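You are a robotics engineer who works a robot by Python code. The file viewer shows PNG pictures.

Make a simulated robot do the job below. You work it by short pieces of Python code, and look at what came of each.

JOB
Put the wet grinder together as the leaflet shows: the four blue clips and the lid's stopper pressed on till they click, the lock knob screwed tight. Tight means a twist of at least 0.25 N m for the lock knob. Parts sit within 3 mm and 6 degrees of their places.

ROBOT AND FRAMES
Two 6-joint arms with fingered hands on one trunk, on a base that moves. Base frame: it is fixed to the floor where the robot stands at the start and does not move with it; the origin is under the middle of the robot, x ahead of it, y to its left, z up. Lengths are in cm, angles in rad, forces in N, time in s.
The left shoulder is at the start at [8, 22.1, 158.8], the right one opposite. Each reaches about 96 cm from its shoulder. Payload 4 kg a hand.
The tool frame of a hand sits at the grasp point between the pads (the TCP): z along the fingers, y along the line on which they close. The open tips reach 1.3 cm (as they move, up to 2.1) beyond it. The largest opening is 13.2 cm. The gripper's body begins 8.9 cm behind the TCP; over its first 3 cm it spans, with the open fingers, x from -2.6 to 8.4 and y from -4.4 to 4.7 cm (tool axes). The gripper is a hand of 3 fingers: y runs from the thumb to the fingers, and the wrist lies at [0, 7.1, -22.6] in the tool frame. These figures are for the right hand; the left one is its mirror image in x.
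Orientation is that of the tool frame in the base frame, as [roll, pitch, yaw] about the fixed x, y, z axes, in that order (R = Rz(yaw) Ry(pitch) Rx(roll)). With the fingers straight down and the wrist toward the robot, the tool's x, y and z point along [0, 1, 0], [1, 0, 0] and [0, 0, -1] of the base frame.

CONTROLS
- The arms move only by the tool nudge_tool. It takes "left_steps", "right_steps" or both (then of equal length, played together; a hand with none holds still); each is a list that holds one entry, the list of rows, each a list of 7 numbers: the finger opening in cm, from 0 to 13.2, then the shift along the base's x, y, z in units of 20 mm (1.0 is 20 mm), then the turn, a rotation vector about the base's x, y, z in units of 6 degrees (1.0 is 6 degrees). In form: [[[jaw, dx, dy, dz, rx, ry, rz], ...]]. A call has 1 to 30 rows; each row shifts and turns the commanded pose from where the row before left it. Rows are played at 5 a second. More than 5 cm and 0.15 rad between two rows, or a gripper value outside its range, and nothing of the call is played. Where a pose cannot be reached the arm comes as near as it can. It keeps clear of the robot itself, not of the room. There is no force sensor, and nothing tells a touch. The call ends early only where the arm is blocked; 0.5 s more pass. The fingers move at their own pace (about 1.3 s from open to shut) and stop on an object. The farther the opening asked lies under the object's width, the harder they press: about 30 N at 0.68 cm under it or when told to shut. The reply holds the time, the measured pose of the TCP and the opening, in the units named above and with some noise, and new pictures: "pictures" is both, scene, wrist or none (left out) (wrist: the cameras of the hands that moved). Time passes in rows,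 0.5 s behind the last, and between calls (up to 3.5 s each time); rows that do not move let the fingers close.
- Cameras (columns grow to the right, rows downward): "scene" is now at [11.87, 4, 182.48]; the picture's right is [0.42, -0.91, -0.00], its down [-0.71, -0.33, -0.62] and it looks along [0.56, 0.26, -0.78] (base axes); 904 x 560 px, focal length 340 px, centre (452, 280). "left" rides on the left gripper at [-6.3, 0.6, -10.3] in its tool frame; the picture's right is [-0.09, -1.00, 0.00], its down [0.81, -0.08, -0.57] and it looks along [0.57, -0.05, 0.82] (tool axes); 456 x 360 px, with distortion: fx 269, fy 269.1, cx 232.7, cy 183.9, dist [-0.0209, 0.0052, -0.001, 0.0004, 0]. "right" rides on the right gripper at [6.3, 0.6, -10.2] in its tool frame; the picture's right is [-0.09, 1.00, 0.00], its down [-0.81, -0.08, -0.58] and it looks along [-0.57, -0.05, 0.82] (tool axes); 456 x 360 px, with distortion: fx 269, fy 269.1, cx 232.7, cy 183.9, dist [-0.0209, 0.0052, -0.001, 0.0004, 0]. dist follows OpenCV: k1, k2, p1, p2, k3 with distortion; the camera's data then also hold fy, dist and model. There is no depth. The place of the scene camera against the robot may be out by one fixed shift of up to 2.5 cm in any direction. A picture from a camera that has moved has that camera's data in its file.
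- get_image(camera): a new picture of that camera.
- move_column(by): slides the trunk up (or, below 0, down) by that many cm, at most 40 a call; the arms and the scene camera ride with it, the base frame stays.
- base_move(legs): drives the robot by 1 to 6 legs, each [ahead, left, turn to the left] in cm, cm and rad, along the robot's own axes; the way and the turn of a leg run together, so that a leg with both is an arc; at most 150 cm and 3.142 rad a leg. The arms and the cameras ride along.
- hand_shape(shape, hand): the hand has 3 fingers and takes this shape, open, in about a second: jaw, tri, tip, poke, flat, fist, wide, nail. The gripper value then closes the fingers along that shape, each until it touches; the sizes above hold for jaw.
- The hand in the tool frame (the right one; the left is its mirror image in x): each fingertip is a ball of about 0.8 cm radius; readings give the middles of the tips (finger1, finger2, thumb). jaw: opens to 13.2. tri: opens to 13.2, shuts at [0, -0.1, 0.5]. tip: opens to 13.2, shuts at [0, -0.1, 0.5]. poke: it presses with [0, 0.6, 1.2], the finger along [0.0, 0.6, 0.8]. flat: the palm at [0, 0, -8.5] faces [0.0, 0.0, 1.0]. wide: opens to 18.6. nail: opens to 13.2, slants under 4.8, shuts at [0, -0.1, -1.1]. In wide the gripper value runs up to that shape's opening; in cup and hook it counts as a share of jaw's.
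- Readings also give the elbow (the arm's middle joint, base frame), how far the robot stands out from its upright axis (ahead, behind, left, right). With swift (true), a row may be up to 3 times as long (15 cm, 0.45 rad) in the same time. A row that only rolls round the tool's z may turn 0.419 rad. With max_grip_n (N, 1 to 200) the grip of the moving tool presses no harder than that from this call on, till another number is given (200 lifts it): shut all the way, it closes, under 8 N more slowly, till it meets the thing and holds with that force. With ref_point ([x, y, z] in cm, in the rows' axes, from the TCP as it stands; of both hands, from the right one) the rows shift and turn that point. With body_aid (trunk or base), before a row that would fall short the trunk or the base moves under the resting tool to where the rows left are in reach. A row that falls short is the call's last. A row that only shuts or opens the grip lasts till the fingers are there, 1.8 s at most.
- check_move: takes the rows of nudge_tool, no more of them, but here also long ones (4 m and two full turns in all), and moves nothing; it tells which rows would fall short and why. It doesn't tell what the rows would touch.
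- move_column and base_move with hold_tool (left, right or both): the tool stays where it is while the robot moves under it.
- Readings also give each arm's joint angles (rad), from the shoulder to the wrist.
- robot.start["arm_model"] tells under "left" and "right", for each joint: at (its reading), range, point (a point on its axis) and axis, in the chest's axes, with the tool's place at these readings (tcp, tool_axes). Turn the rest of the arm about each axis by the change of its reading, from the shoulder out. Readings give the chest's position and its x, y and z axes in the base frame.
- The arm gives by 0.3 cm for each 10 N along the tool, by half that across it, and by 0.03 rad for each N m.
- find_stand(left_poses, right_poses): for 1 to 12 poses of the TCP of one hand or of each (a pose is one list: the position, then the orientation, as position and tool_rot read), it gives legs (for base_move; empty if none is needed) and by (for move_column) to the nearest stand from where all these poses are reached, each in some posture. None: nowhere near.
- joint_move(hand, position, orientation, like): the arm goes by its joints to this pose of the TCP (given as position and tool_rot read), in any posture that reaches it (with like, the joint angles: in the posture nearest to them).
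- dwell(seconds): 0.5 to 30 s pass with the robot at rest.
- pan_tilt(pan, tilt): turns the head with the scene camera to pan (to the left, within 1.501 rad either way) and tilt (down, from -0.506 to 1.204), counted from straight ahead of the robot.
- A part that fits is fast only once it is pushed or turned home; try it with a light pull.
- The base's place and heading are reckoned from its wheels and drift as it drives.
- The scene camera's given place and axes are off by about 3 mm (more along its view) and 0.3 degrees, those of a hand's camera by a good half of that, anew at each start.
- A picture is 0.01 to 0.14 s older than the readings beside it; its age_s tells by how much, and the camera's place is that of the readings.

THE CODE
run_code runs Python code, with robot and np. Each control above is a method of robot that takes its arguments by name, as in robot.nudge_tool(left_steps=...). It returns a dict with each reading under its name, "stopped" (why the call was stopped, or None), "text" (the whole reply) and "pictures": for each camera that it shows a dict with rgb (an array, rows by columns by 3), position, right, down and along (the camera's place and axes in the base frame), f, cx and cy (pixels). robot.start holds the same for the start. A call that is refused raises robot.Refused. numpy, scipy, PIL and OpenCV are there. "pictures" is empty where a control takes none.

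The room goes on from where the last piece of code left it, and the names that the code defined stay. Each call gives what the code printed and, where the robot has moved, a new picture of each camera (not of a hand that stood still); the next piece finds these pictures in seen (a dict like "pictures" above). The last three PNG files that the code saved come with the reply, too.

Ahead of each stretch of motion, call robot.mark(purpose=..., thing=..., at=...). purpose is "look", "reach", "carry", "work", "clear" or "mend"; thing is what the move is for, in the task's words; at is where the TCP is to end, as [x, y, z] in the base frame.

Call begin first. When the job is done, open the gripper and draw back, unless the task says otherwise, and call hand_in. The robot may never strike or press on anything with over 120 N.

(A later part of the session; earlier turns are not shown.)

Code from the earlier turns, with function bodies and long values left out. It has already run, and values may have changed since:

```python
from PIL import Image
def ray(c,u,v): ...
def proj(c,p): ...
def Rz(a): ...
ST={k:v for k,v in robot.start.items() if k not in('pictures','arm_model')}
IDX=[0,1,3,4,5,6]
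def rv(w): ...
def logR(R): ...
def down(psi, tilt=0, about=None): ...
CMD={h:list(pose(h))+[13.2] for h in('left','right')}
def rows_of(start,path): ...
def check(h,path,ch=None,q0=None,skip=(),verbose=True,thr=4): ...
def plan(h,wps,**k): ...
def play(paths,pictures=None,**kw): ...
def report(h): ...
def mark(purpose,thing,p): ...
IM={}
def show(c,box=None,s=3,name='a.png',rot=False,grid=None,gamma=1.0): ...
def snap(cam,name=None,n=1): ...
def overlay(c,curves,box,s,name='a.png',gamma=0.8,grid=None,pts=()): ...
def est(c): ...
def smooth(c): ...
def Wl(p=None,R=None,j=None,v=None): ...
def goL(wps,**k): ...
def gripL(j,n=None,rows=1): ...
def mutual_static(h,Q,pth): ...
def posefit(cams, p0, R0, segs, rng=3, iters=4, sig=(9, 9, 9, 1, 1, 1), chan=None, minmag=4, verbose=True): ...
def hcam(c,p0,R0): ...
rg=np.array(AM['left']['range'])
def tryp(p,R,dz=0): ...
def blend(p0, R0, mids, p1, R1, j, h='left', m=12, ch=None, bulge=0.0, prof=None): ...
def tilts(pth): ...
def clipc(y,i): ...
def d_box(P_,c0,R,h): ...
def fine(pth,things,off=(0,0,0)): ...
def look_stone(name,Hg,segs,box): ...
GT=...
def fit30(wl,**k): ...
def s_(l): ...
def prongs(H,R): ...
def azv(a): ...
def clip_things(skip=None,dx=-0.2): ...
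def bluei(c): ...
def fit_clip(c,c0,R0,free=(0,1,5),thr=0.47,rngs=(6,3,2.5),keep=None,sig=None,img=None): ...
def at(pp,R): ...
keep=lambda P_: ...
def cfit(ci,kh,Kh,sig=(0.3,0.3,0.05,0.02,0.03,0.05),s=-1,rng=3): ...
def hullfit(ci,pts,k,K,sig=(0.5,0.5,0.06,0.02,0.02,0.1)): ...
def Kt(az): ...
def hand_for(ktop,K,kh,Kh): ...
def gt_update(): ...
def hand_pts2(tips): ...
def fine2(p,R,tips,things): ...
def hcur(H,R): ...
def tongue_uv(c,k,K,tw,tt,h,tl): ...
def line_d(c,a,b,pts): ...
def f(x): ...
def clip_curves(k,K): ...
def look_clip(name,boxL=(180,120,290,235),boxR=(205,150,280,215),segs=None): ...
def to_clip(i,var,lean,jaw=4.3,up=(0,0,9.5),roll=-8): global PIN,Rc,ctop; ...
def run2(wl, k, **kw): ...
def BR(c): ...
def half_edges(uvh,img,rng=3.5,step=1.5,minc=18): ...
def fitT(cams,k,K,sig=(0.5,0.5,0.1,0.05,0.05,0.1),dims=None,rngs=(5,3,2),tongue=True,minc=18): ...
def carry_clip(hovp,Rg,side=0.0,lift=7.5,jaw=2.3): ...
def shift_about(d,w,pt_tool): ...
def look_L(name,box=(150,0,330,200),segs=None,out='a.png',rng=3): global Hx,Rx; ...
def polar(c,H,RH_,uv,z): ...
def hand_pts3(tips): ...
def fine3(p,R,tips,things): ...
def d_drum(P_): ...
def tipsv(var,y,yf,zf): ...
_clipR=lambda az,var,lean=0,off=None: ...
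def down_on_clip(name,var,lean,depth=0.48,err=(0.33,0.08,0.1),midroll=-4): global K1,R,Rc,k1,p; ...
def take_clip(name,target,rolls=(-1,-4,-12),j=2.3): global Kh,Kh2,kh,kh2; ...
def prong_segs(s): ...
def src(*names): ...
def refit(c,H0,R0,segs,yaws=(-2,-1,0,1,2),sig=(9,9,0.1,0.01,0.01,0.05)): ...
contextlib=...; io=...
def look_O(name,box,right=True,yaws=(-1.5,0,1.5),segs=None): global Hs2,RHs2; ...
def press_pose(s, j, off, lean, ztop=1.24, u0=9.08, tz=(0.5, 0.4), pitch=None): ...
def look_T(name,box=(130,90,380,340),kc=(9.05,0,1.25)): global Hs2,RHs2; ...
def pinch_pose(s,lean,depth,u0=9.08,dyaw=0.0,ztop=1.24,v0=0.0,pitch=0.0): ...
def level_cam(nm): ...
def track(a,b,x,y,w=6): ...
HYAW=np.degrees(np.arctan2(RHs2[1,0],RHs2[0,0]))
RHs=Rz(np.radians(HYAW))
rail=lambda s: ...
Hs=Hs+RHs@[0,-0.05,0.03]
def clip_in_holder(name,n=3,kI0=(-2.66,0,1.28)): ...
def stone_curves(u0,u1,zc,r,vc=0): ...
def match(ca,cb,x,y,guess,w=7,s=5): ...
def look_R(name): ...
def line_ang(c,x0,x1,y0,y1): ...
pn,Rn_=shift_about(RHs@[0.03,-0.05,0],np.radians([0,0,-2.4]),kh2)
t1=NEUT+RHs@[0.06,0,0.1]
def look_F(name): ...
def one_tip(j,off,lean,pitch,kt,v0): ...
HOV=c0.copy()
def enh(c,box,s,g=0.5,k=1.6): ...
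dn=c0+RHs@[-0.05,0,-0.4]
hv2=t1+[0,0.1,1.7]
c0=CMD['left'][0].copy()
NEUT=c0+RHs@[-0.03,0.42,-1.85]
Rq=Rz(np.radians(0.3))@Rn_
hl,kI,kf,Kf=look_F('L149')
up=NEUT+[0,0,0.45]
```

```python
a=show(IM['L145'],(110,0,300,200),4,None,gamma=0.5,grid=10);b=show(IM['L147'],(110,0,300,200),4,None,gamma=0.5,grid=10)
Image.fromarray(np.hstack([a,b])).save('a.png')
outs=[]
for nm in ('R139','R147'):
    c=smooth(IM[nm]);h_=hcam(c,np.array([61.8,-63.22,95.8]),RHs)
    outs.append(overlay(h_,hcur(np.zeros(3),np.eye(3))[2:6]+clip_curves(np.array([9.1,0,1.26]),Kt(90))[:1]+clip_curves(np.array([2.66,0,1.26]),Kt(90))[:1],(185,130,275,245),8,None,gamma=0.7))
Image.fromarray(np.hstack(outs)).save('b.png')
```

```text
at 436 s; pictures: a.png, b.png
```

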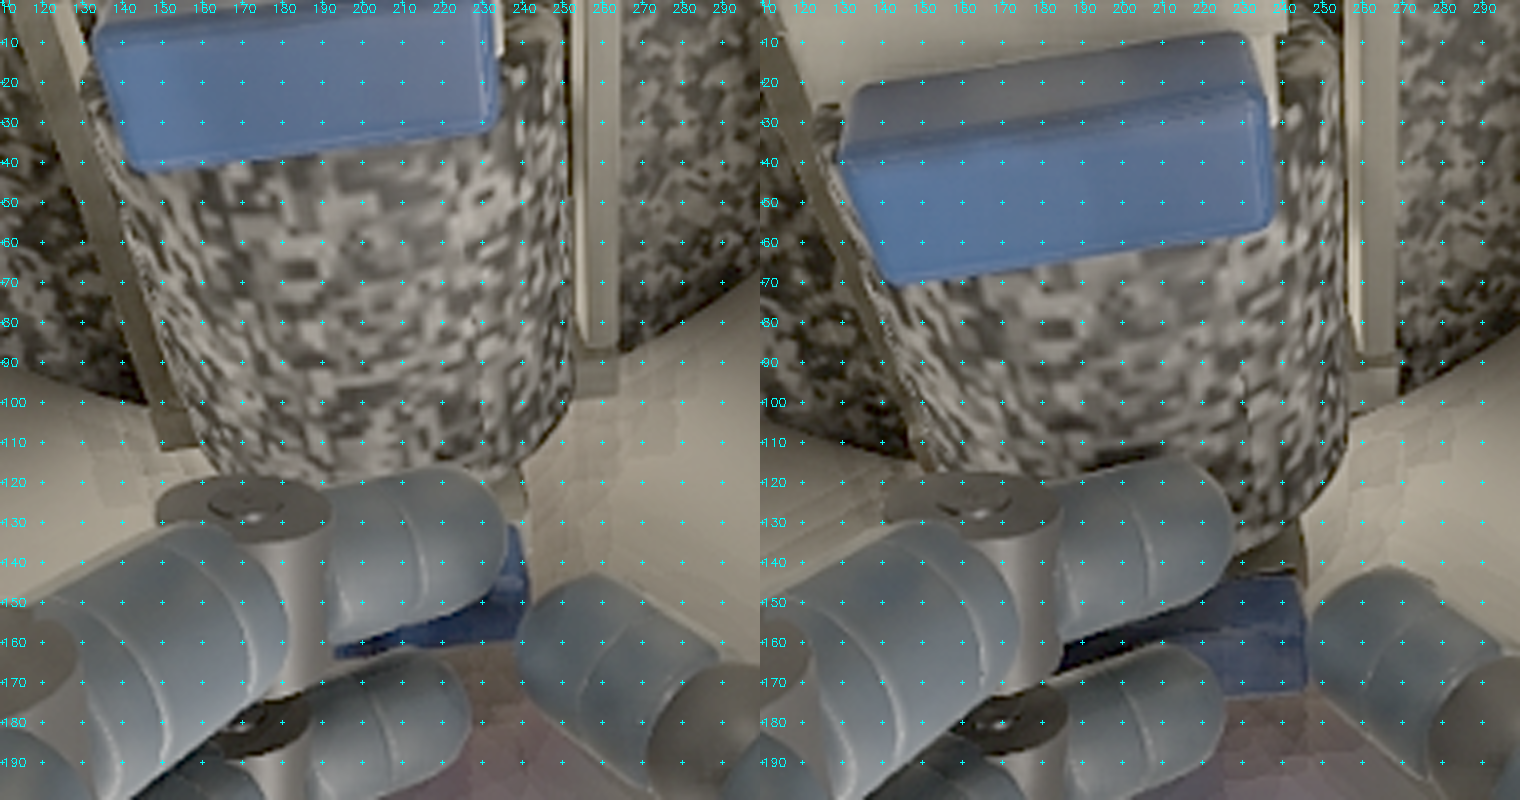

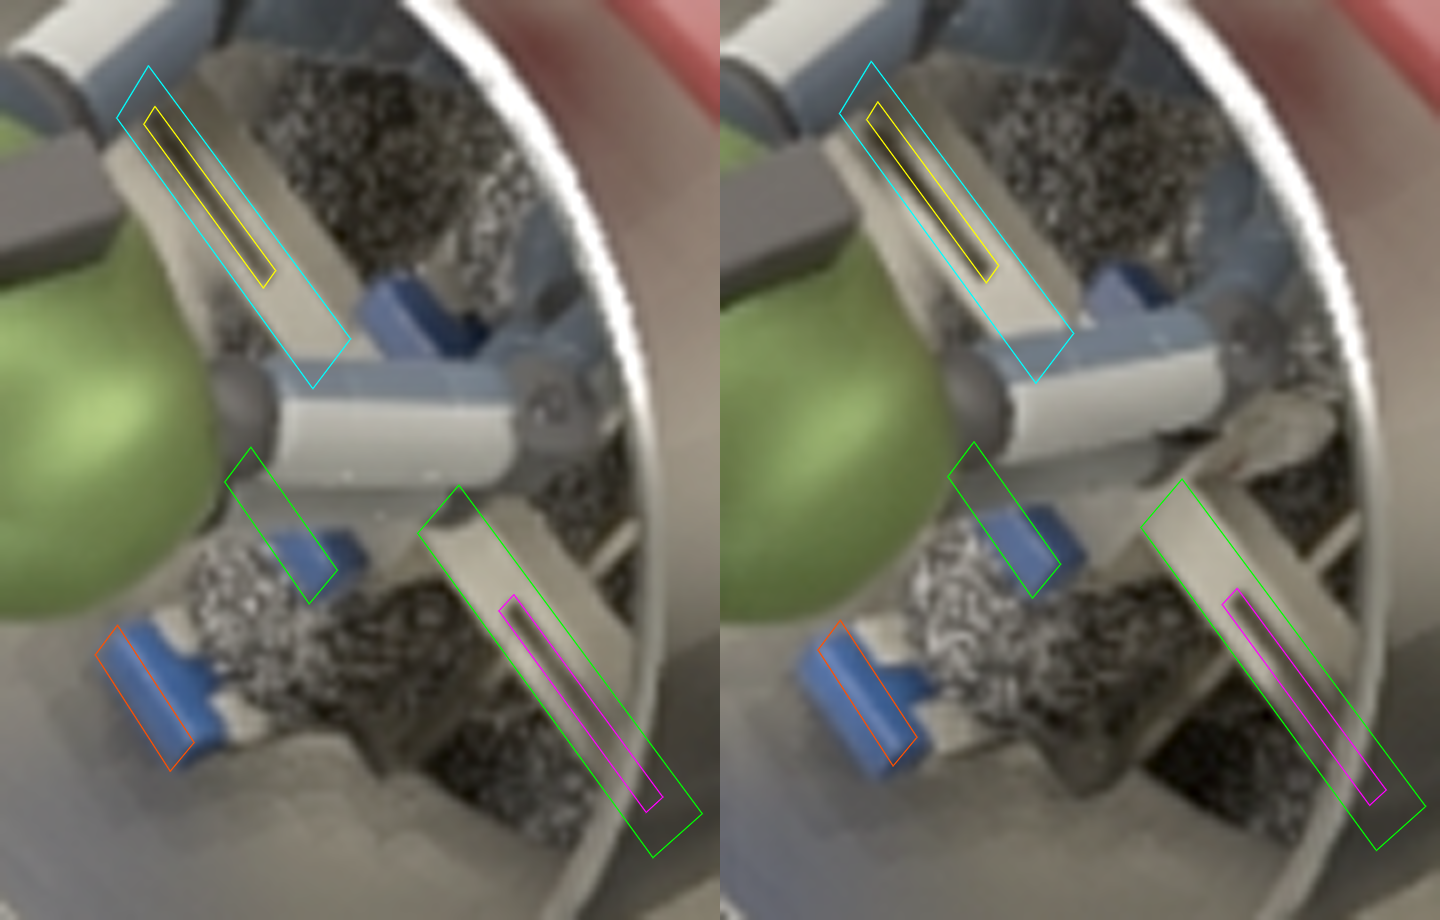

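```python
h5=hcam(smooth(IM['L145']),Hs,RHs);h7=hcam(smooth(IM['L147']),Hs,RHs)
k5,K5=fitT([h5],np.array([-2.6,0,1.28]),Kt(90),sig=(0.3,0.3,0.08,0.003,0.003,0.05),tongue=False,rngs=(4,2),minc=12)
k7,K7=fitT([h7],np.array([-2.65,-0.1,1.2]),rv([0,-0.06,0.03])@Kt(90),sig=(0.3,0.3,0.2,0.02,0.03,0.05),tongue=False,rngs=(4,2),minc=12)
print(np.degrees(logR(K7@Kt(90).T)))
# points on the holder seen in both: rail end (far outer corner), rail/end-bar joint
P5=[(263.8,98.8),(264,87.0)];P7=[(268.6,101.0),(268.3,87.5)]
W_=[]
for (x,y),z in zip(P5,(-4.2,-4.2)):
    o,d=ray(h5,x,y);W_.append(o+d*(z+0.03-o[2])/d[2])
W_=np.array(W_);print(W_)
R5=K5@Kt(90).T;loc=(W_-k5)@R5
for tilt in (0,-2,-3,-3.5,-4,-5):
    R7=rv([0,np.radians(tilt),np.radians(1.6)])
    print(tilt,proj(h7,k7+loc@R7.T).round(1).tolist(),'want',P7,'clip top',(k7+R7@[-6.45,0,0]).round(2))
R7=rv([0,np.radians(-3.5),np.radians(1.6)]);kc=k7+R7@[-6.45,0,0]
pr=k7+np.array([[-6.04,-0.75,-1.29],[-6.04,-1.66,-1.29],[-6.04,-1.85,-1.5],[-6.04,-1.85,-2.5]])@R7.T
o1=overlay(h7,clip_curves(kc,R7@Kt(90))[:2]+[pr],(195,115,265,190),11,None,gamma=0.45,grid=10)
Rr_=rv([0,np.radians(10),0]);piv=kc+R7@[0.38,0,-1.24]
o2=overlay(h7,clip_curves(piv+Rr_@(kc-piv),Rr_@R7@Kt(90))[:2]+[pr],(195,115,265,190),11,None,gamma=0.45,grid=10)
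Image.fromarray(np.hstack([o1,o2])).save('a.png')
```

```text
T [-2.57 -0.07  1.31] [-0.   -0.    0.18] [1.66 0.59 1.24 1.73 0.42] [(106, 0)] med 0.08
T [-2.67 -0.13  1.18] [ 0.35  1.11 -0.03] [1.66 0.59 1.24 1.73 0.42] [(177, 0)] med 0.11
[ 0.36 -2.33  1.68]
[[-9.54 -3.89 -4.17]
 [-8.68 -3.89 -4.17]]
0 [[268.9, 112.7], [269.1, 101.0]] want [(268.6, 101.0), (268.3, 87.5)] clip top [-9.12 -0.31  1.18]
-2 [[268.3, 107.9], [268.5, 96.4]] want [(268.6, 101.0), (268.3, 87.5)] clip top [-9.11 -0.31  0.96]
-3 [[268.0, 105.6], [268.2, 94.1]] want [(268.6, 101.0), (268.3, 87.5)] clip top [-9.11 -0.31  0.84]
-3.5 [[267.8, 104.4], [268.1, 92.9]] want [(268.6, 101.0), (268.3, 87.5)] clip top [-9.11 -0.31  0.79]
-4 [[267.7, 103.2], [267.9, 91.7]] want [(268.6, 101.0), (268.3, 87.5)] clip top [-9.1  -0.31  0.73]
-5 [[267.4, 100.8], [267.7, 89.4]] want [(268.6, 101.0), (268.3, 87.5)] clip top [-9.09 -0.31  0.62]
at 436 s; pictures: a.png
```

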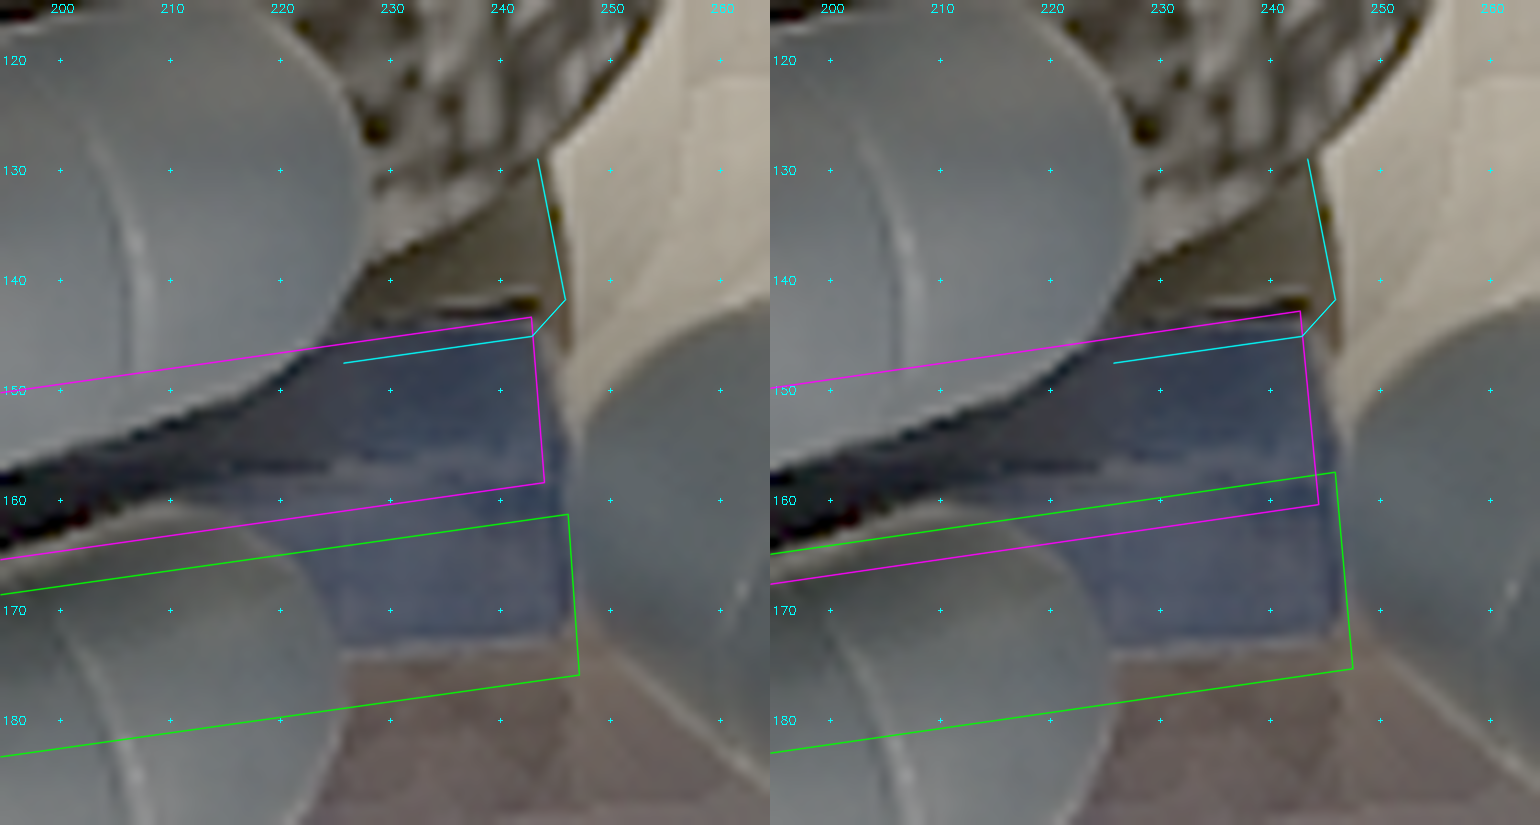

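```python
def span_pose(H,Rh,j=13.0,bias=0.2,ztop=1.26,uclip=-9.08,tips=None):
    T_=np.array([[-1.2,j/2+0.8,0.5],[1.2,j/2+0.8,0.5],[0,-j/2-0.9,0.4]]) if tips is None else tips
    yaw=np.degrees(np.arctan2(Rh[1,0],Rh[0,0]));R=down(yaw);zf=-3.08+np.sqrt(3.68**2-1.2**2)-bias;zt=ztop+0.8
    d=T_[:2].mean(0)-T_[2];want=np.arcsin((zt-zf)/np.linalg.norm(d));have=np.arctan2(d[2],d[1])
    R=rv(Rh[:,1]*(want-have))@R
    return H+Rh@[uclip,0,zt]-R@T_[2],R,T_
Hq=Hs+RHs@[0.05,0.0,0];Rq_=Rz(np.radians(HYAW-1.5))
pS,RS,TS=span_pose(Hq,Rq_)
print(pS,np.degrees(np.arccos(-RS[2,2])),((pS+TS@RS.T-Hq)@Rq_).round(2))
print([tryp(pS-[0.2,0.1,z],RS,dz) for dz in (0,-1.5,-3) for z in (1.5,)])
fine([(pS,RS,13.0)],GT)
for y_ in (4,7): print(tryp(pS+[0,0,y_],RS))
print(ST['left_joint angles'],ST['trunk travel left (down, up)'])
```

```text
[ 61.45 -64.74  97.4 ] 6.883742052363004 [[ 5.5  -1.2   0.2 ]
 [ 5.5   1.2   0.2 ]
 [-9.08  0.    2.06]]
[[([-0.22, 0.7, 0.79, 0.74, -1.07, 1.98], 0.76, 2)], [([-0.22, 0.69, 0.86, 0.72, -1.11, 2.02], 0.82, 2)], [([-0.22, 0.69, 0.91, 0.7, -1.14, 2.06], 0.86, 4)]]
{'drum': (1.02, 'th', 0), 'shaft': (3.76, 'f-', 0), 'hub': (2.46, 'f-', 0), 'rails': (3.99, 'f-', 0), 'forks': (1.2, 'th', 0), 'stones': (-0.24, 'f+', 0), 'clipLi': (1.44, 'f-', 0), 'clipRi': (4.88, 'th', 0), 'clipLo': (1.9, 'f+', 0)}
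[([-0.21, 0.68, 0.99, 0.68, -1.2, 2.11], 0.8, 4)]
[([-0.21, 0.69, 1.07, 0.67, -1.27, 2.16], 0.74, 4)]
[-0.387, 0.719, 0.0, 0.813, -0.293, -0.798, -2.292] [-75.2, 8.8]
at 436 s; pictures: none, as the robot has not moved
```

```python
def span_pose2(H,Rh,j=13.0,bias=0.2,ztop=1.26,uclip=-9.08,tips=None,dyaw=0):
    T_=np.array([[-1.2,j/2+0.8,0.5],[1.2,j/2+0.8,0.5],[0,-j/2-0.9,0.4]]) if tips is None else tips
    yaw=np.degrees(np.arctan2(Rh[1,0],Rh[0,0]));R=down(yaw+180+dyaw);zf=ztop+0.8;zt=-3.08+3.68-bias
    d=T_[:2].mean(0)-T_[2]
    for it in range(3):
        e=Rh.T@R@d;R=rv(Rh[:,1]*(np.arcsin((zf-zt)/np.linalg.norm(d))-np.arctan2(e[2],-e[0])))@R
    return H+Rh@[uclip,0,zf]-R@T_[:2].mean(0),R,T_
pS2,RS2,TS2=span_pose2(Hq,Rq_)
print(pS2,np.degrees(np.arccos(-RS2[2,2])),((pS2+TS2@RS2.T-Hq)@Rq_).round(2))
for dz in (0,-2,-4,-7,-10): print(dz,tryp(pS2-[0.2,0.1,1.5],RS2,dz),tryp(pS2+[0,0,5],RS2,dz))
fine([(pS2,RS2,13.0)],GT)
print(rg[IDX])
```

```text
[ 61.44 -64.83  97.51] 6.87357698481153 [[-9.08  1.2   2.06]
 [-9.08 -1.2   2.06]
 [ 5.53 -0.    0.4 ]]
0 [] []
-2 [] []
-4 [] []
-7 [] []
-10 [] [([-0.38, 1.17, 0.42, -0.43, -1.99, -0.88], 0.02, 4)]
{'drum': (0.85, 'f-', 0), 'shaft': (3.6, 'th', 0), 'hub': (2.41, 'th', 0), 'rails': (4.68, 'th', 0), 'forks': (1.31, 'f+', 0), 'stones': (-0.28, 'th', 0), 'clipLi': (1.39, 'th', 0), 'clipRi': (4.95, 'f-', 0), 'clipLo': (2.05, 'th', 0)}
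[[-1.87  1.87]
 [-1.15  2.16]
 [ 0.03  2.57]
 [-2.86  2.86]
 [-2.01  2.01]
 [-3.    3.  ]]
at 436 s; pictures: none, as the robot has not moved
```

```python
c0=CMD['left'][0].copy();tp=c0+[0,0,1.7]
mark('mend','blue clip',c0+[0,0,-0.3])
goL([Wl(tp,None,None,0.55)],skip=('gdrum','shaft'),minclr=0.0,blend=2.0)
cl=snap('left','L152',4);print(cl['tips'].tolist(),line_ang(cl,203,258,176,192),line_ang(cl,185,245,12,35))
show(cl,(170,90,300,200),8,'a.png',gamma=0.55,grid=10);
```

```text
left rows 5 ikerr 0.00@1 margins [1.48 1.43 0.76 2.56 1.17 0.71] maxdq 0.02 qend [-0.39  0.72  0.85 -0.29 -0.84 -2.3 ] {'motor': (2.0, 'fing', 0)}
left at [ 60.37 -71.11  99.29] err [0.12 0.29 0.07] rot [ 0.25  0.14 -0.34] jaw 2.52 t 437.8
[[-1.13, 1.59, 0.44], [1.14, 2.42, 0.57], [-0.02, -2.06, 0.39]] (-5.01, 184.22) (-5.3, 23.91)
at 438 s; pictures: scene, left, a.png
```

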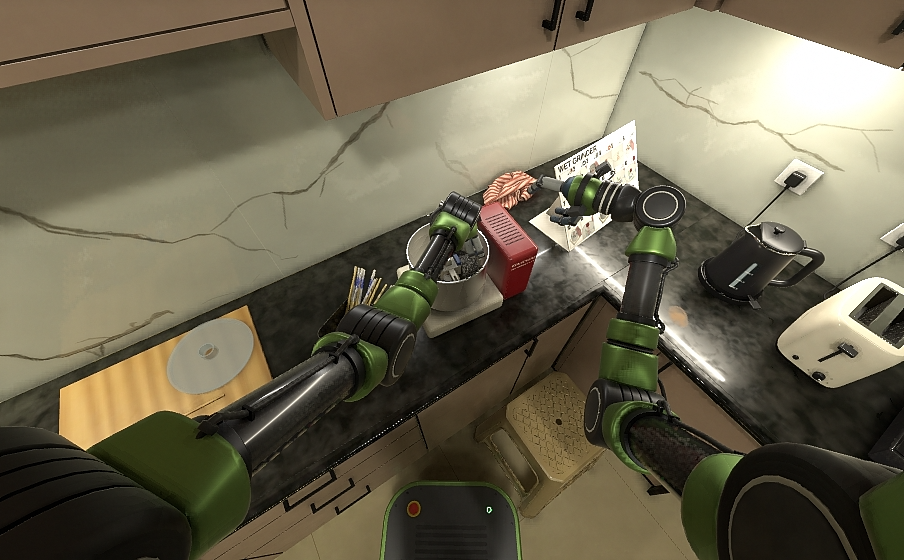

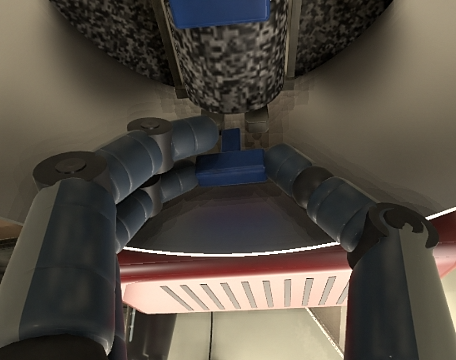

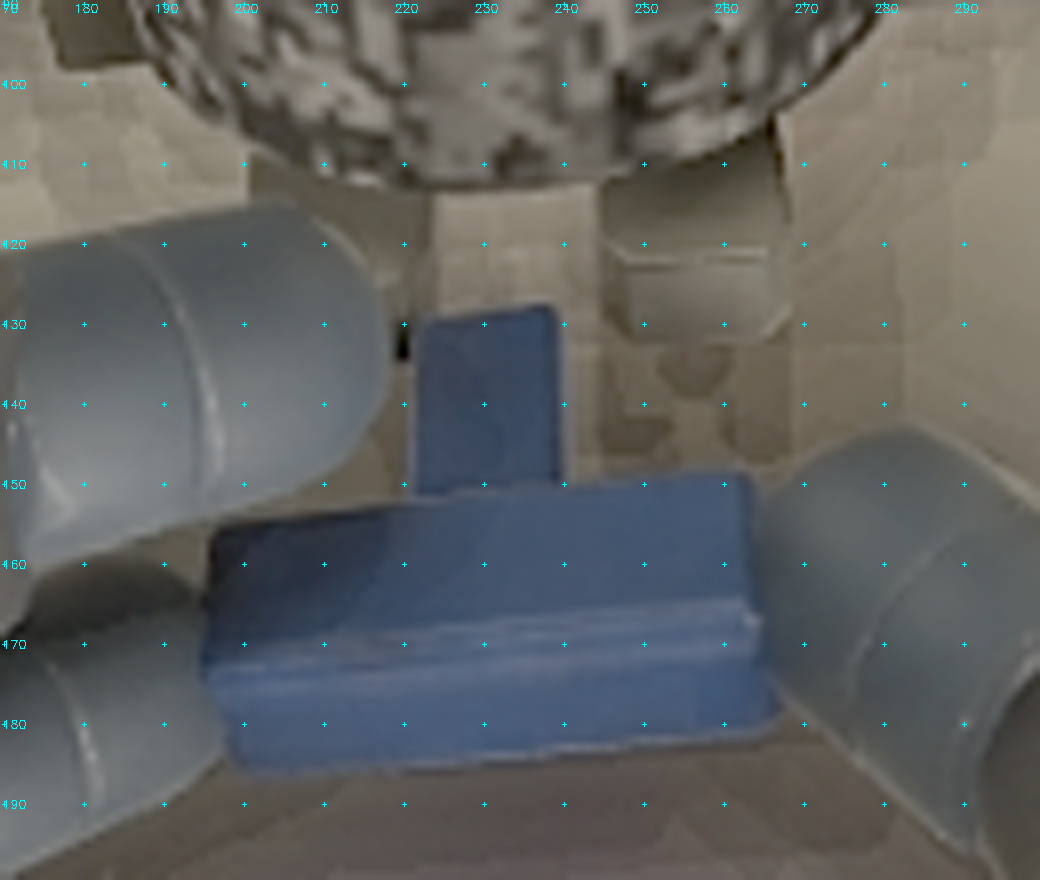

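```python
c0=CMD['left'][0].copy();t1=np.r_[(c0+RHs@[0.03,-0.15,0])[:2],NEUT[2]+0.12]
goL([Wl(np.r_[t1[:2],c0[2]-0.3],None,None,0.3),Wl(t1,None,None,0.45)],skip=('gdrum','shaft'),minclr=0.0,blend=2.0);gripL(3.5)
hl,kI,kf,Kf=look_F('L153')
overlay(hl,clip_curves(kf,Kf)[:2],(160,90,310,210),7,'a.png',gamma=0.55,grid=10);
```

```text
left rows 7 ikerr 0.00@1 margins [1.48 1.43 0.73 2.56 1.17 0.71] maxdq 0.02 qend [-0.39  0.74  0.76 -0.31 -0.76 -2.27] {'motor': (1.9, 'fing', 6)}
left at [ 60.63 -71.34  97.28] err [0.22 0.05 0.09] rot [ 0.25  0.14 -0.34] jaw 2.54 t 439.8
grip 3.46 [[-1.25, 2.53, 0.53], [1.29, 2.66, 0.56], [0.06, -2.59, 0.4]] None t 441.3
T [-2.61 -0.1   1.3 ] [-0.01  0.   -1.86] [1.66 0.59 1.24 1.73 0.42] [(139, 0)] med 0.14
T [-9.05  0.11  1.3 ] [ 0.03 -0.   -0.14] [1.66 0.59 1.24 1.73 0.42] [(110, 0)] med 0.16
[[-6.66, 2.14, 0.41], [-9.01, 2.8, 1.12], [-8.91, -2.59, 1.08]] [[-1.25, 2.53, 0.53], [1.29, 2.66, 0.56], [0.06, -2.59, 0.4]] err [0.19 0.15 0.  ]
at 441 s; pictures: scene, left, a.png
```

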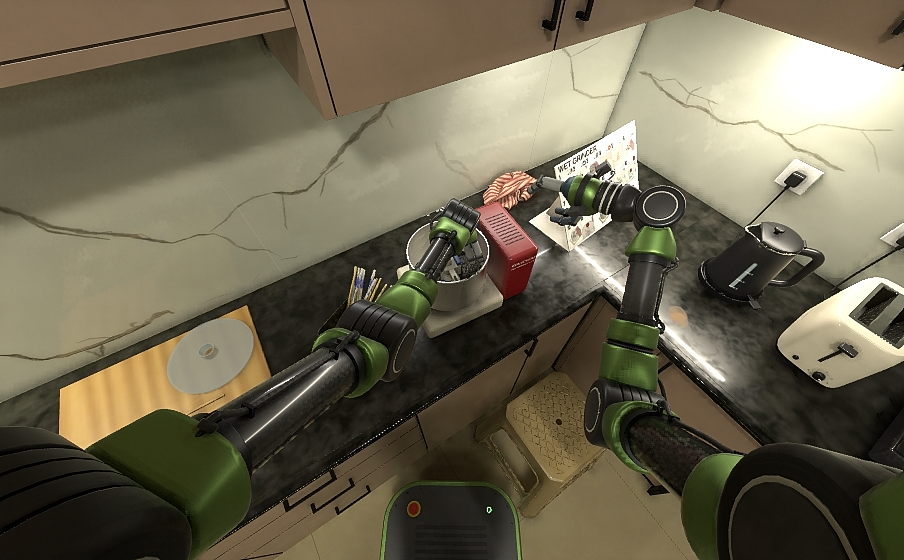

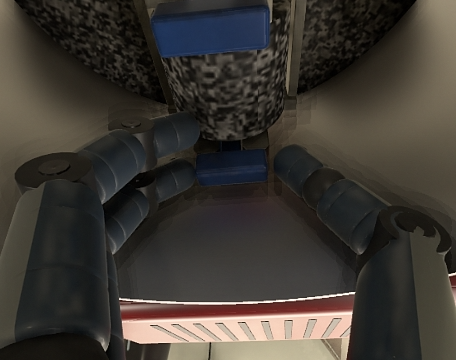

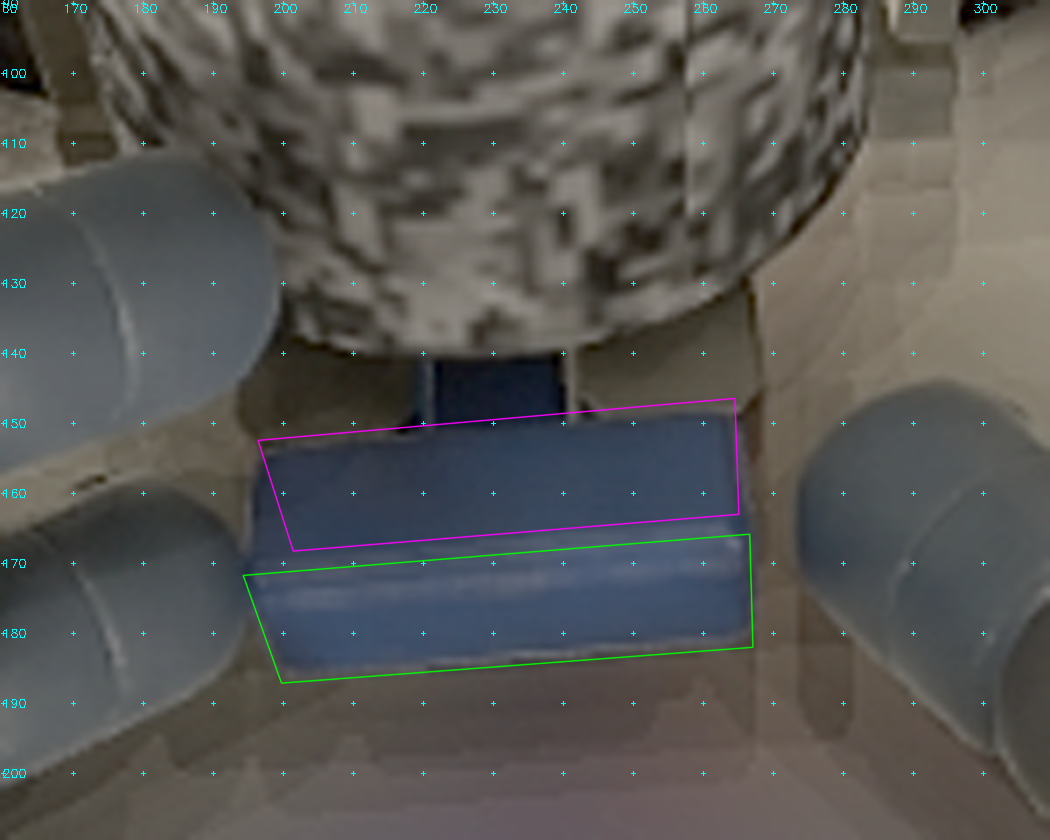

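```python
yawH=HYAW-1.86;Rq_=Rz(np.radians(yawH));Hq=Hs+RHs@(kI-[0,0,kI[2]])+Rq_@[2.66,0,0];print(Hq,yawH)
pS,RS,TS=span_pose(Hq,Rq_)
c0=CMD['left'][0].copy();top=c0+RHs@[3.5,0,10.5];hovS=pS+[0,0,2.5]-[0.35,0,0.1];top2=hovS+[0,0,8]
wl=[Wl(c0+RHs@[0.4,0,2.5],None,None,1.3),Wl(top,None,None,3.0)]+blend(top,CMD['left'][1],[(58,-62,111)],top2,RS,7.0,m=16)+[Wl(hovS+[0,0,4],RS,13.0,2.0),Wl(hovS,RS,13.0,1.3)]
pth=plan('left',wl,w=0.14);Q,e,w=check('left',pth);print(tilts(pth),mutual_static('left',Q,pth))
GT['clipRo']=lambda P_:d_box(P_,Hq+Rq_@[-9.08,0,0.62],Rq_,[0.59,1.66,0.62])
fine(pth,GT,np.array([0.2,0.1,0.0]));print(Q[::4][:,IDX].round(2))
```

```text
[ 61.93 -63.11  95.83] 79.47061510369534
left rows 50 ikerr 0.00@42 margins [1.48 1.3  0.74 2.16 0.66 0.59] maxdq 0.14 qend [-0.22  0.68  0.94  0.7  -1.17  2.07] {'motor': (1.9, 'fing', 0), 'shaft': (3.7, 'tip', 47), 'gdrum': (-0.2, 'fing', 0)}
[17. 17. 21. 36. 51. 64. 73. 79. 80. 76. 67. 54. 39. 23.  7.  7.  7.] (np.float64(8.6), 'wrist', 'tip', 0)
{'drum': (0.09, 'th', 0), 'shaft': (4.08, 'f-', 49), 'hub': (3.42, 'f-', 49), 'rails': (4.22, 'f-', 0), 'forks': (0.7, 'th', 0), 'stones': (0.67, 'f-', 0), 'clipLi': (1.93, 'f-', 49), 'clipRi': (2.44, 'f-', 0), 'clipLo': (2.31, 'f+', 49), 'clipRo': (0.07, 'f+', 0)}
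[[-0.39  0.73  0.78 -0.3  -0.78 -2.27]
 [-0.36  0.66  1.09 -0.23 -1.   -2.38]
 [-0.3   0.56  1.35 -0.15 -1.14 -2.13]
 [-0.24  0.43  1.49 -0.06 -1.16 -1.65]
 [-0.22  0.31  1.59  0.03 -1.19 -1.15]
 [-0.24  0.22  1.67  0.13 -1.21 -0.63]
 [-0.28  0.16  1.75  0.23 -1.23 -0.09]
 [-0.31  0.16  1.78  0.33 -1.26  0.46]
 [-0.32  0.26  1.72  0.43 -1.29  0.99]
 [-0.3   0.4   1.59  0.52 -1.31  1.51]
 [-0.25  0.57  1.37  0.61 -1.34  1.97]
 [-0.22  0.69  1.08  0.67 -1.28  2.16]
 [-0.22  0.68  0.95  0.7  -1.18  2.08]]
at 441 s; pictures: none, as the robot has not moved
```

```python
wl=[Wl(c0+RHs@[0.4,0,2.5],None,None,1.3),Wl(top,None,None,3.0)]+blend(top,CMD['left'][1],[(58,-62,110.5)],top2,RS,7.0,m=16,bulge=-0.6)+[Wl(hovS+[0,0,4],RS,13.0,2.0),Wl(hovS,RS,13.0,1.3)]
pth=plan('left',wl,w=0.14);Q,e,w=check('left',pth);mm=mutual_static('left',Q,pth);print(tilts(pth),mm)
r_=fine(pth,GT,np.array([0.2,0.1,0.0]))
rw=np.array(rows_of(CMD['left'],pth));print(np.radians(np.linalg.norm(rw[:,4:],axis=1).max()*6))
assert e<0.1 and mm[0]>3 and set(w)<= {'motor','shaft','gdrum'}
mark('reach','blue clip',pS)
play({'left':pth})
cl=snap('left','L154',4);cr=snap('right','R154',3);c=smooth(cl)
overlay(c,hcur(Hq,Rq_),None,3,'a.png',gamma=0.7,grid=20);
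```

```text
left rows 49 ikerr 0.00@48 margins [1.48 1.43 0.74 2.16 0.17 0.59] maxdq 0.15 qend [-0.22  0.68  0.94  0.7  -1.17  2.07] {'motor': (1.9, 'fing', 0), 'shaft': (3.7, 'tip', 46), 'gdrum': (-0.2, 'fing', 0)}
[17. 17. 19. 30. 40. 48. 52. 54. 54. 50. 43. 34. 23. 11.  7.  7.  7.] (np.float64(8.6), 'wrist', 'tip', 0)
{'drum': (0.09, 'th', 0), 'shaft': (4.08, 'f-', 48), 'hub': (3.42, 'f-', 48), 'rails': (4.22, 'f-', 0), 'forks': (0.7, 'th', 0), 'stones': (0.67, 'f-', 0), 'clipLi': (1.93, 'f-', 48), 'clipRi': (2.44, 'f-', 0), 'clipLo': (2.31, 'f+', 48), 'clipRo': (0.07, 'f+', 0)}
0.13833939440696819
left at [ 61.52 -64.51  99.92] err [0.25 0.26 0.12] rot [ 0.11 -0.2  -0.23] jaw 13.01 t 452.1
at 452 s; pictures: scene, left, a.png
```

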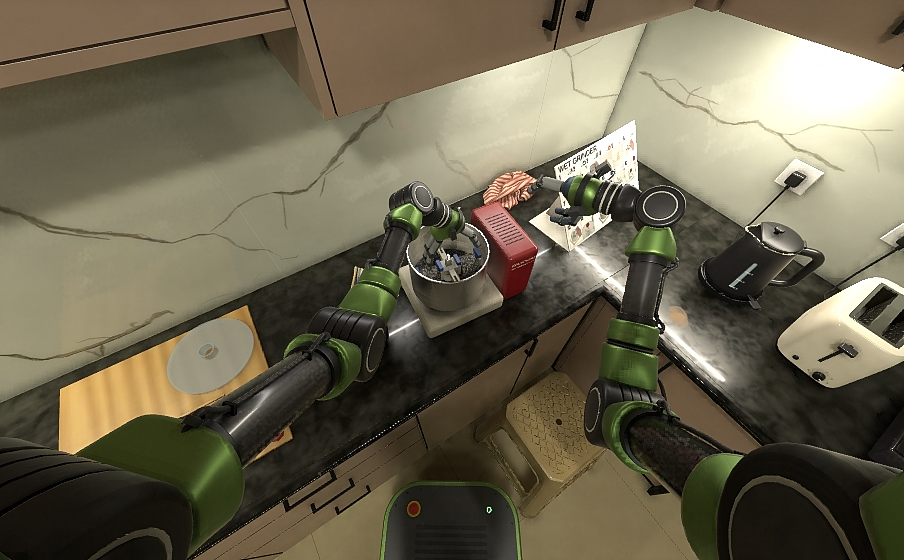

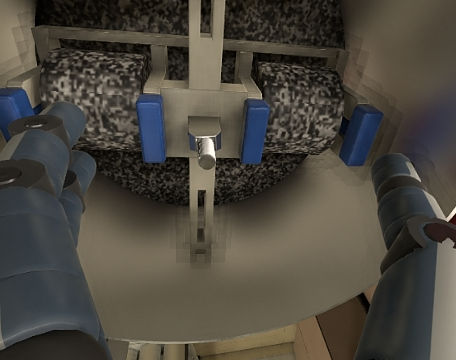

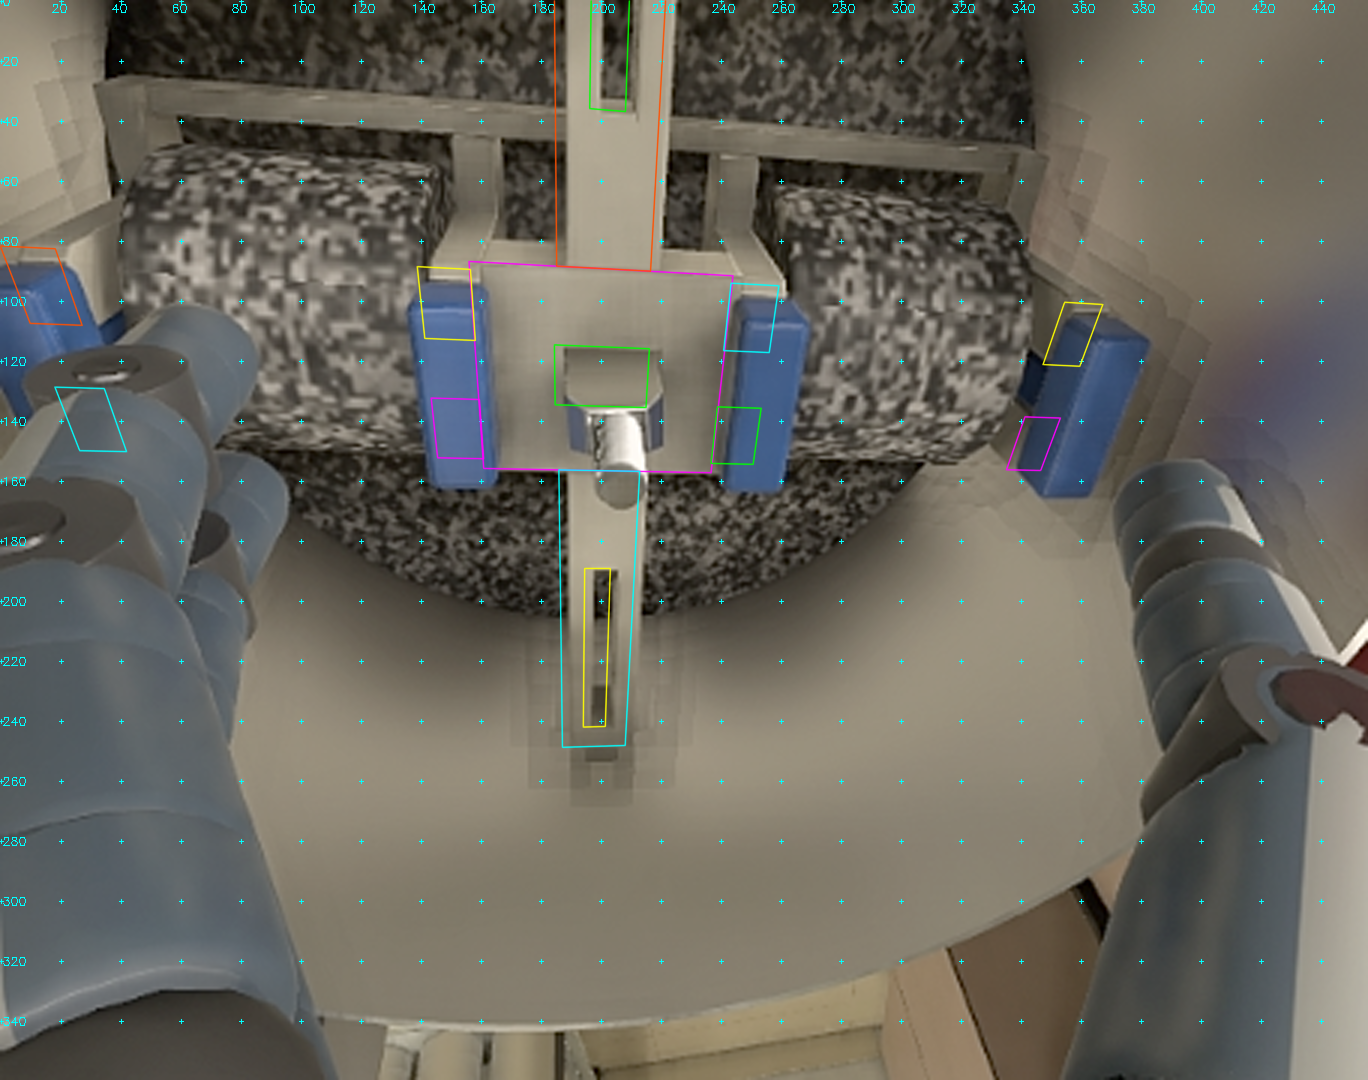

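```python
report('left')
SEG5=[((s*0.8,t*2.3,0),(s*0.8,t*(8.8 if t>0 else 6.0),0),0) for s in(1,-1) for t in(1,-1)]+[((s*0.9,t*1.98,0),(s*2.0,t*1.98,0),0) for s in(1,-1) for t in(1,-1)]+[((s*0.275,4.6,0),(s*0.275,9,0),0) for s in(1,-1)]
def look_S(name,n=4,box=None,sig=(9,9,0.15,0.02,0.02,0.05),clips=(-9.08,-2.66,2.66)):
    global Hq,Rq_
    cl=snap('left',name,n);c=smooth(cl);p,R=est(cl);yaw=np.arctan2(Rq_[1,0],Rq_[0,0])
    with contextlib.redirect_stdout(io.StringIO()):
        H_,R_=posefit([c],np.r_[Hq[:2],95.8],Rz(yaw),SEG5,rng=4,sig=sig)
        Hq,Rq_=refit(c,np.r_[H_[:2],95.8],Rz(np.arctan2(R_[1,0],R_[0,0])),SEG5,yaws=(-1,0,1),sig=sig)
    print('holder',Hq,'turn',np.degrees(logR(Rq_@Rz(np.radians(83)).T)));hl=hcam(c,Hq,Rq_);ks=[]
    for u in clips: ks.append(fitT([hl],np.array([u,0,1.26]),Kt(90),sig=(0.3,0.3,0.06,0.01,0.01,0.08),tongue=False,rngs=(4,2),minc=12))
    print('tips',((p+cl['tips']@R.T-Hq)@Rq_).round(2).tolist(),cl['tips'].tolist(),'err',p-CMD['left'][0],np.degrees(logR(R@CMD['left'][1].T)))
    return hl,ks
hl,ks=look_S('L154')
overlay(hl,hcur(np.zeros(3),np.eye(3))+sum([clip_curves(*k_)[:2] for k_ in ks],[]),None,3,'a.png',gamma=0.7);
overlay(hl,prongs(np.zeros(3),np.eye(3))+clip_curves(np.array([-9.08,0,1.26]),Kt(90))[:2],(310,70,420,190),8,'b.png',gamma=0.6,grid=10);
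```

```text
left at [ 61.52 -64.51  99.92] err [0.25 0.26 0.12] rot [ 0.11 -0.2  -0.23] jaw 13.01 t 452.1
holder [ 61.88 -63.29  95.84] turn [ 0.09  0.61 -3.4 ]
T [-9.1   0.05  1.28] [0.02 0.06 0.56] [1.66 0.59 1.24 1.73 0.42] [(95, 0)] med 0.15
T [-2.66  0.    1.28] [ 0.04  0.08 -0.51] [1.66 0.59 1.24 1.73 0.42] [(75, 0)] med 0.15
T [2.68 0.02 1.25] [-0.01 -0.33  0.03] [1.66 0.59 1.24 1.73 0.42] [(99, 0)] med 0.36
tips [[5.88, -1.15, 2.59], [6.03, 1.32, 2.56], [-8.65, 0.29, 4.49]] [[-1.26, 7.23, 0.58], [1.21, 7.36, 0.56], [0.06, -7.44, 0.4]] err [0.26 0.3  0.05] [ 0.04 -0.16 -0.22]
at 452 s; pictures: a.png, b.png
```

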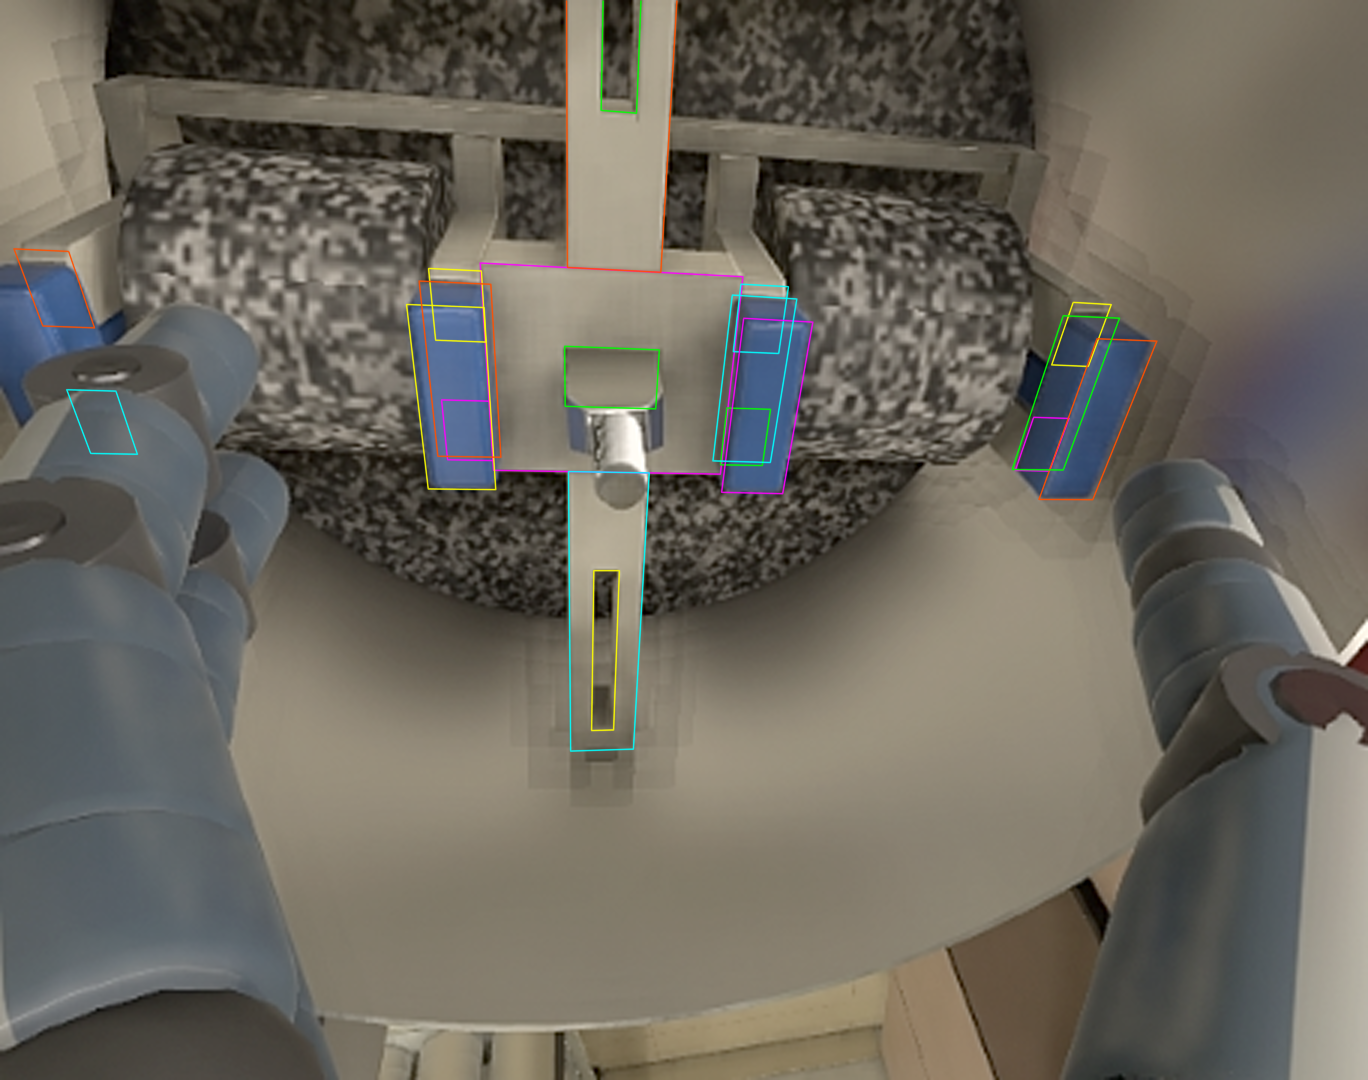

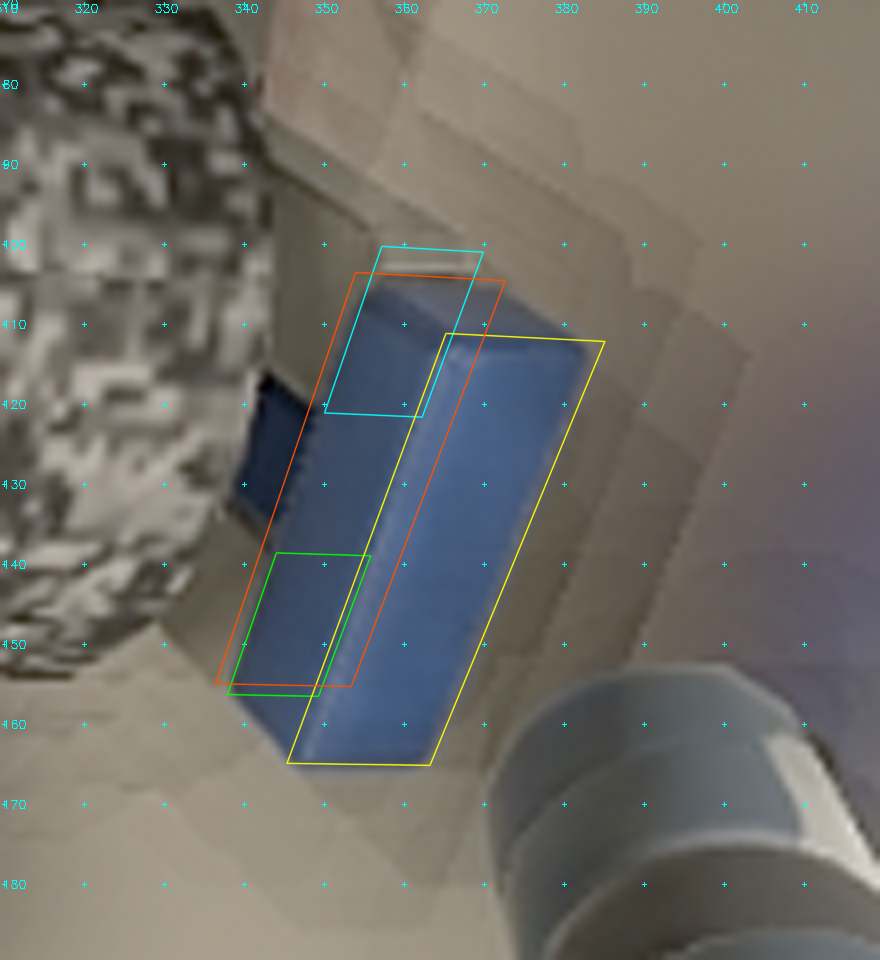

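```python
c0=CMD['left'][0].copy();Rn_=Rz(np.radians(0.8))@CMD['left'][1]
h1=c0+Rq_@[-0.45,-0.17,-1.5];h2=c0+Rq_@[-0.45,-0.15,-2.75]
mark('work','blue clip',h2+[0,0,-1])
goL([Wl(h1,Rn_,None,0.6),Wl(h2,Rn_,None,0.3)],skip=('gdrum','shaft'),minclr=0.0,blend=2.0)
hl,ks=look_S('L155',clips=(-2.66,2.66))
overlay(hl,prongs(np.zeros(3),np.eye(3))+clip_curves(np.array([-9.08,0,1.26]),Kt(90))[:2],(330,90,456,230),7,'b.png',gamma=0.6,grid=10);
overlay(hl,hcur(np.zeros(3),np.eye(3)),None,3,'a.png',gamma=0.7);
```

```text
left rows 9 ikerr 0.00@7 margins [1.65 1.46 0.79 2.14 0.84 0.93] maxdq 0.03 qend [-0.22  0.71  0.82  0.72 -1.08  2.02] {'motor': (1.9, 'tip', 8)}
left at [ 61.46 -65.17  97.43] err [0.15 0.06 0.38] rot [ 0.52 -0.21 -0.06] jaw 13.04 t 454.4
holder [ 61.84 -63.32  95.82] turn [ 0.86 -0.16 -3.65]
T [-2.67 -0.03  1.3 ] [ 0.2   0.06 -0.35] [1.66 0.59 1.24 1.73 0.42] [(85, 0)] med 0.13
T [ 2.65 -0.01  1.3 ] [ 0.19 -0.08  0.23] [1.66 0.59 1.24 1.73 0.42] [(98, 0)] med 0.25
tips [[5.6, -1.15, 0.19], [5.49, 1.3, 0.2], [-9.22, -0.07, 2.15]] [[-1.23, 7.49, 0.5], [1.22, 7.42, 0.5], [0.06, -7.44, 0.4]] err [0.22 0.12 0.36] [ 0.56 -0.25 -0.08]
at 454 s; pictures: scene, left, b.png, a.png
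```

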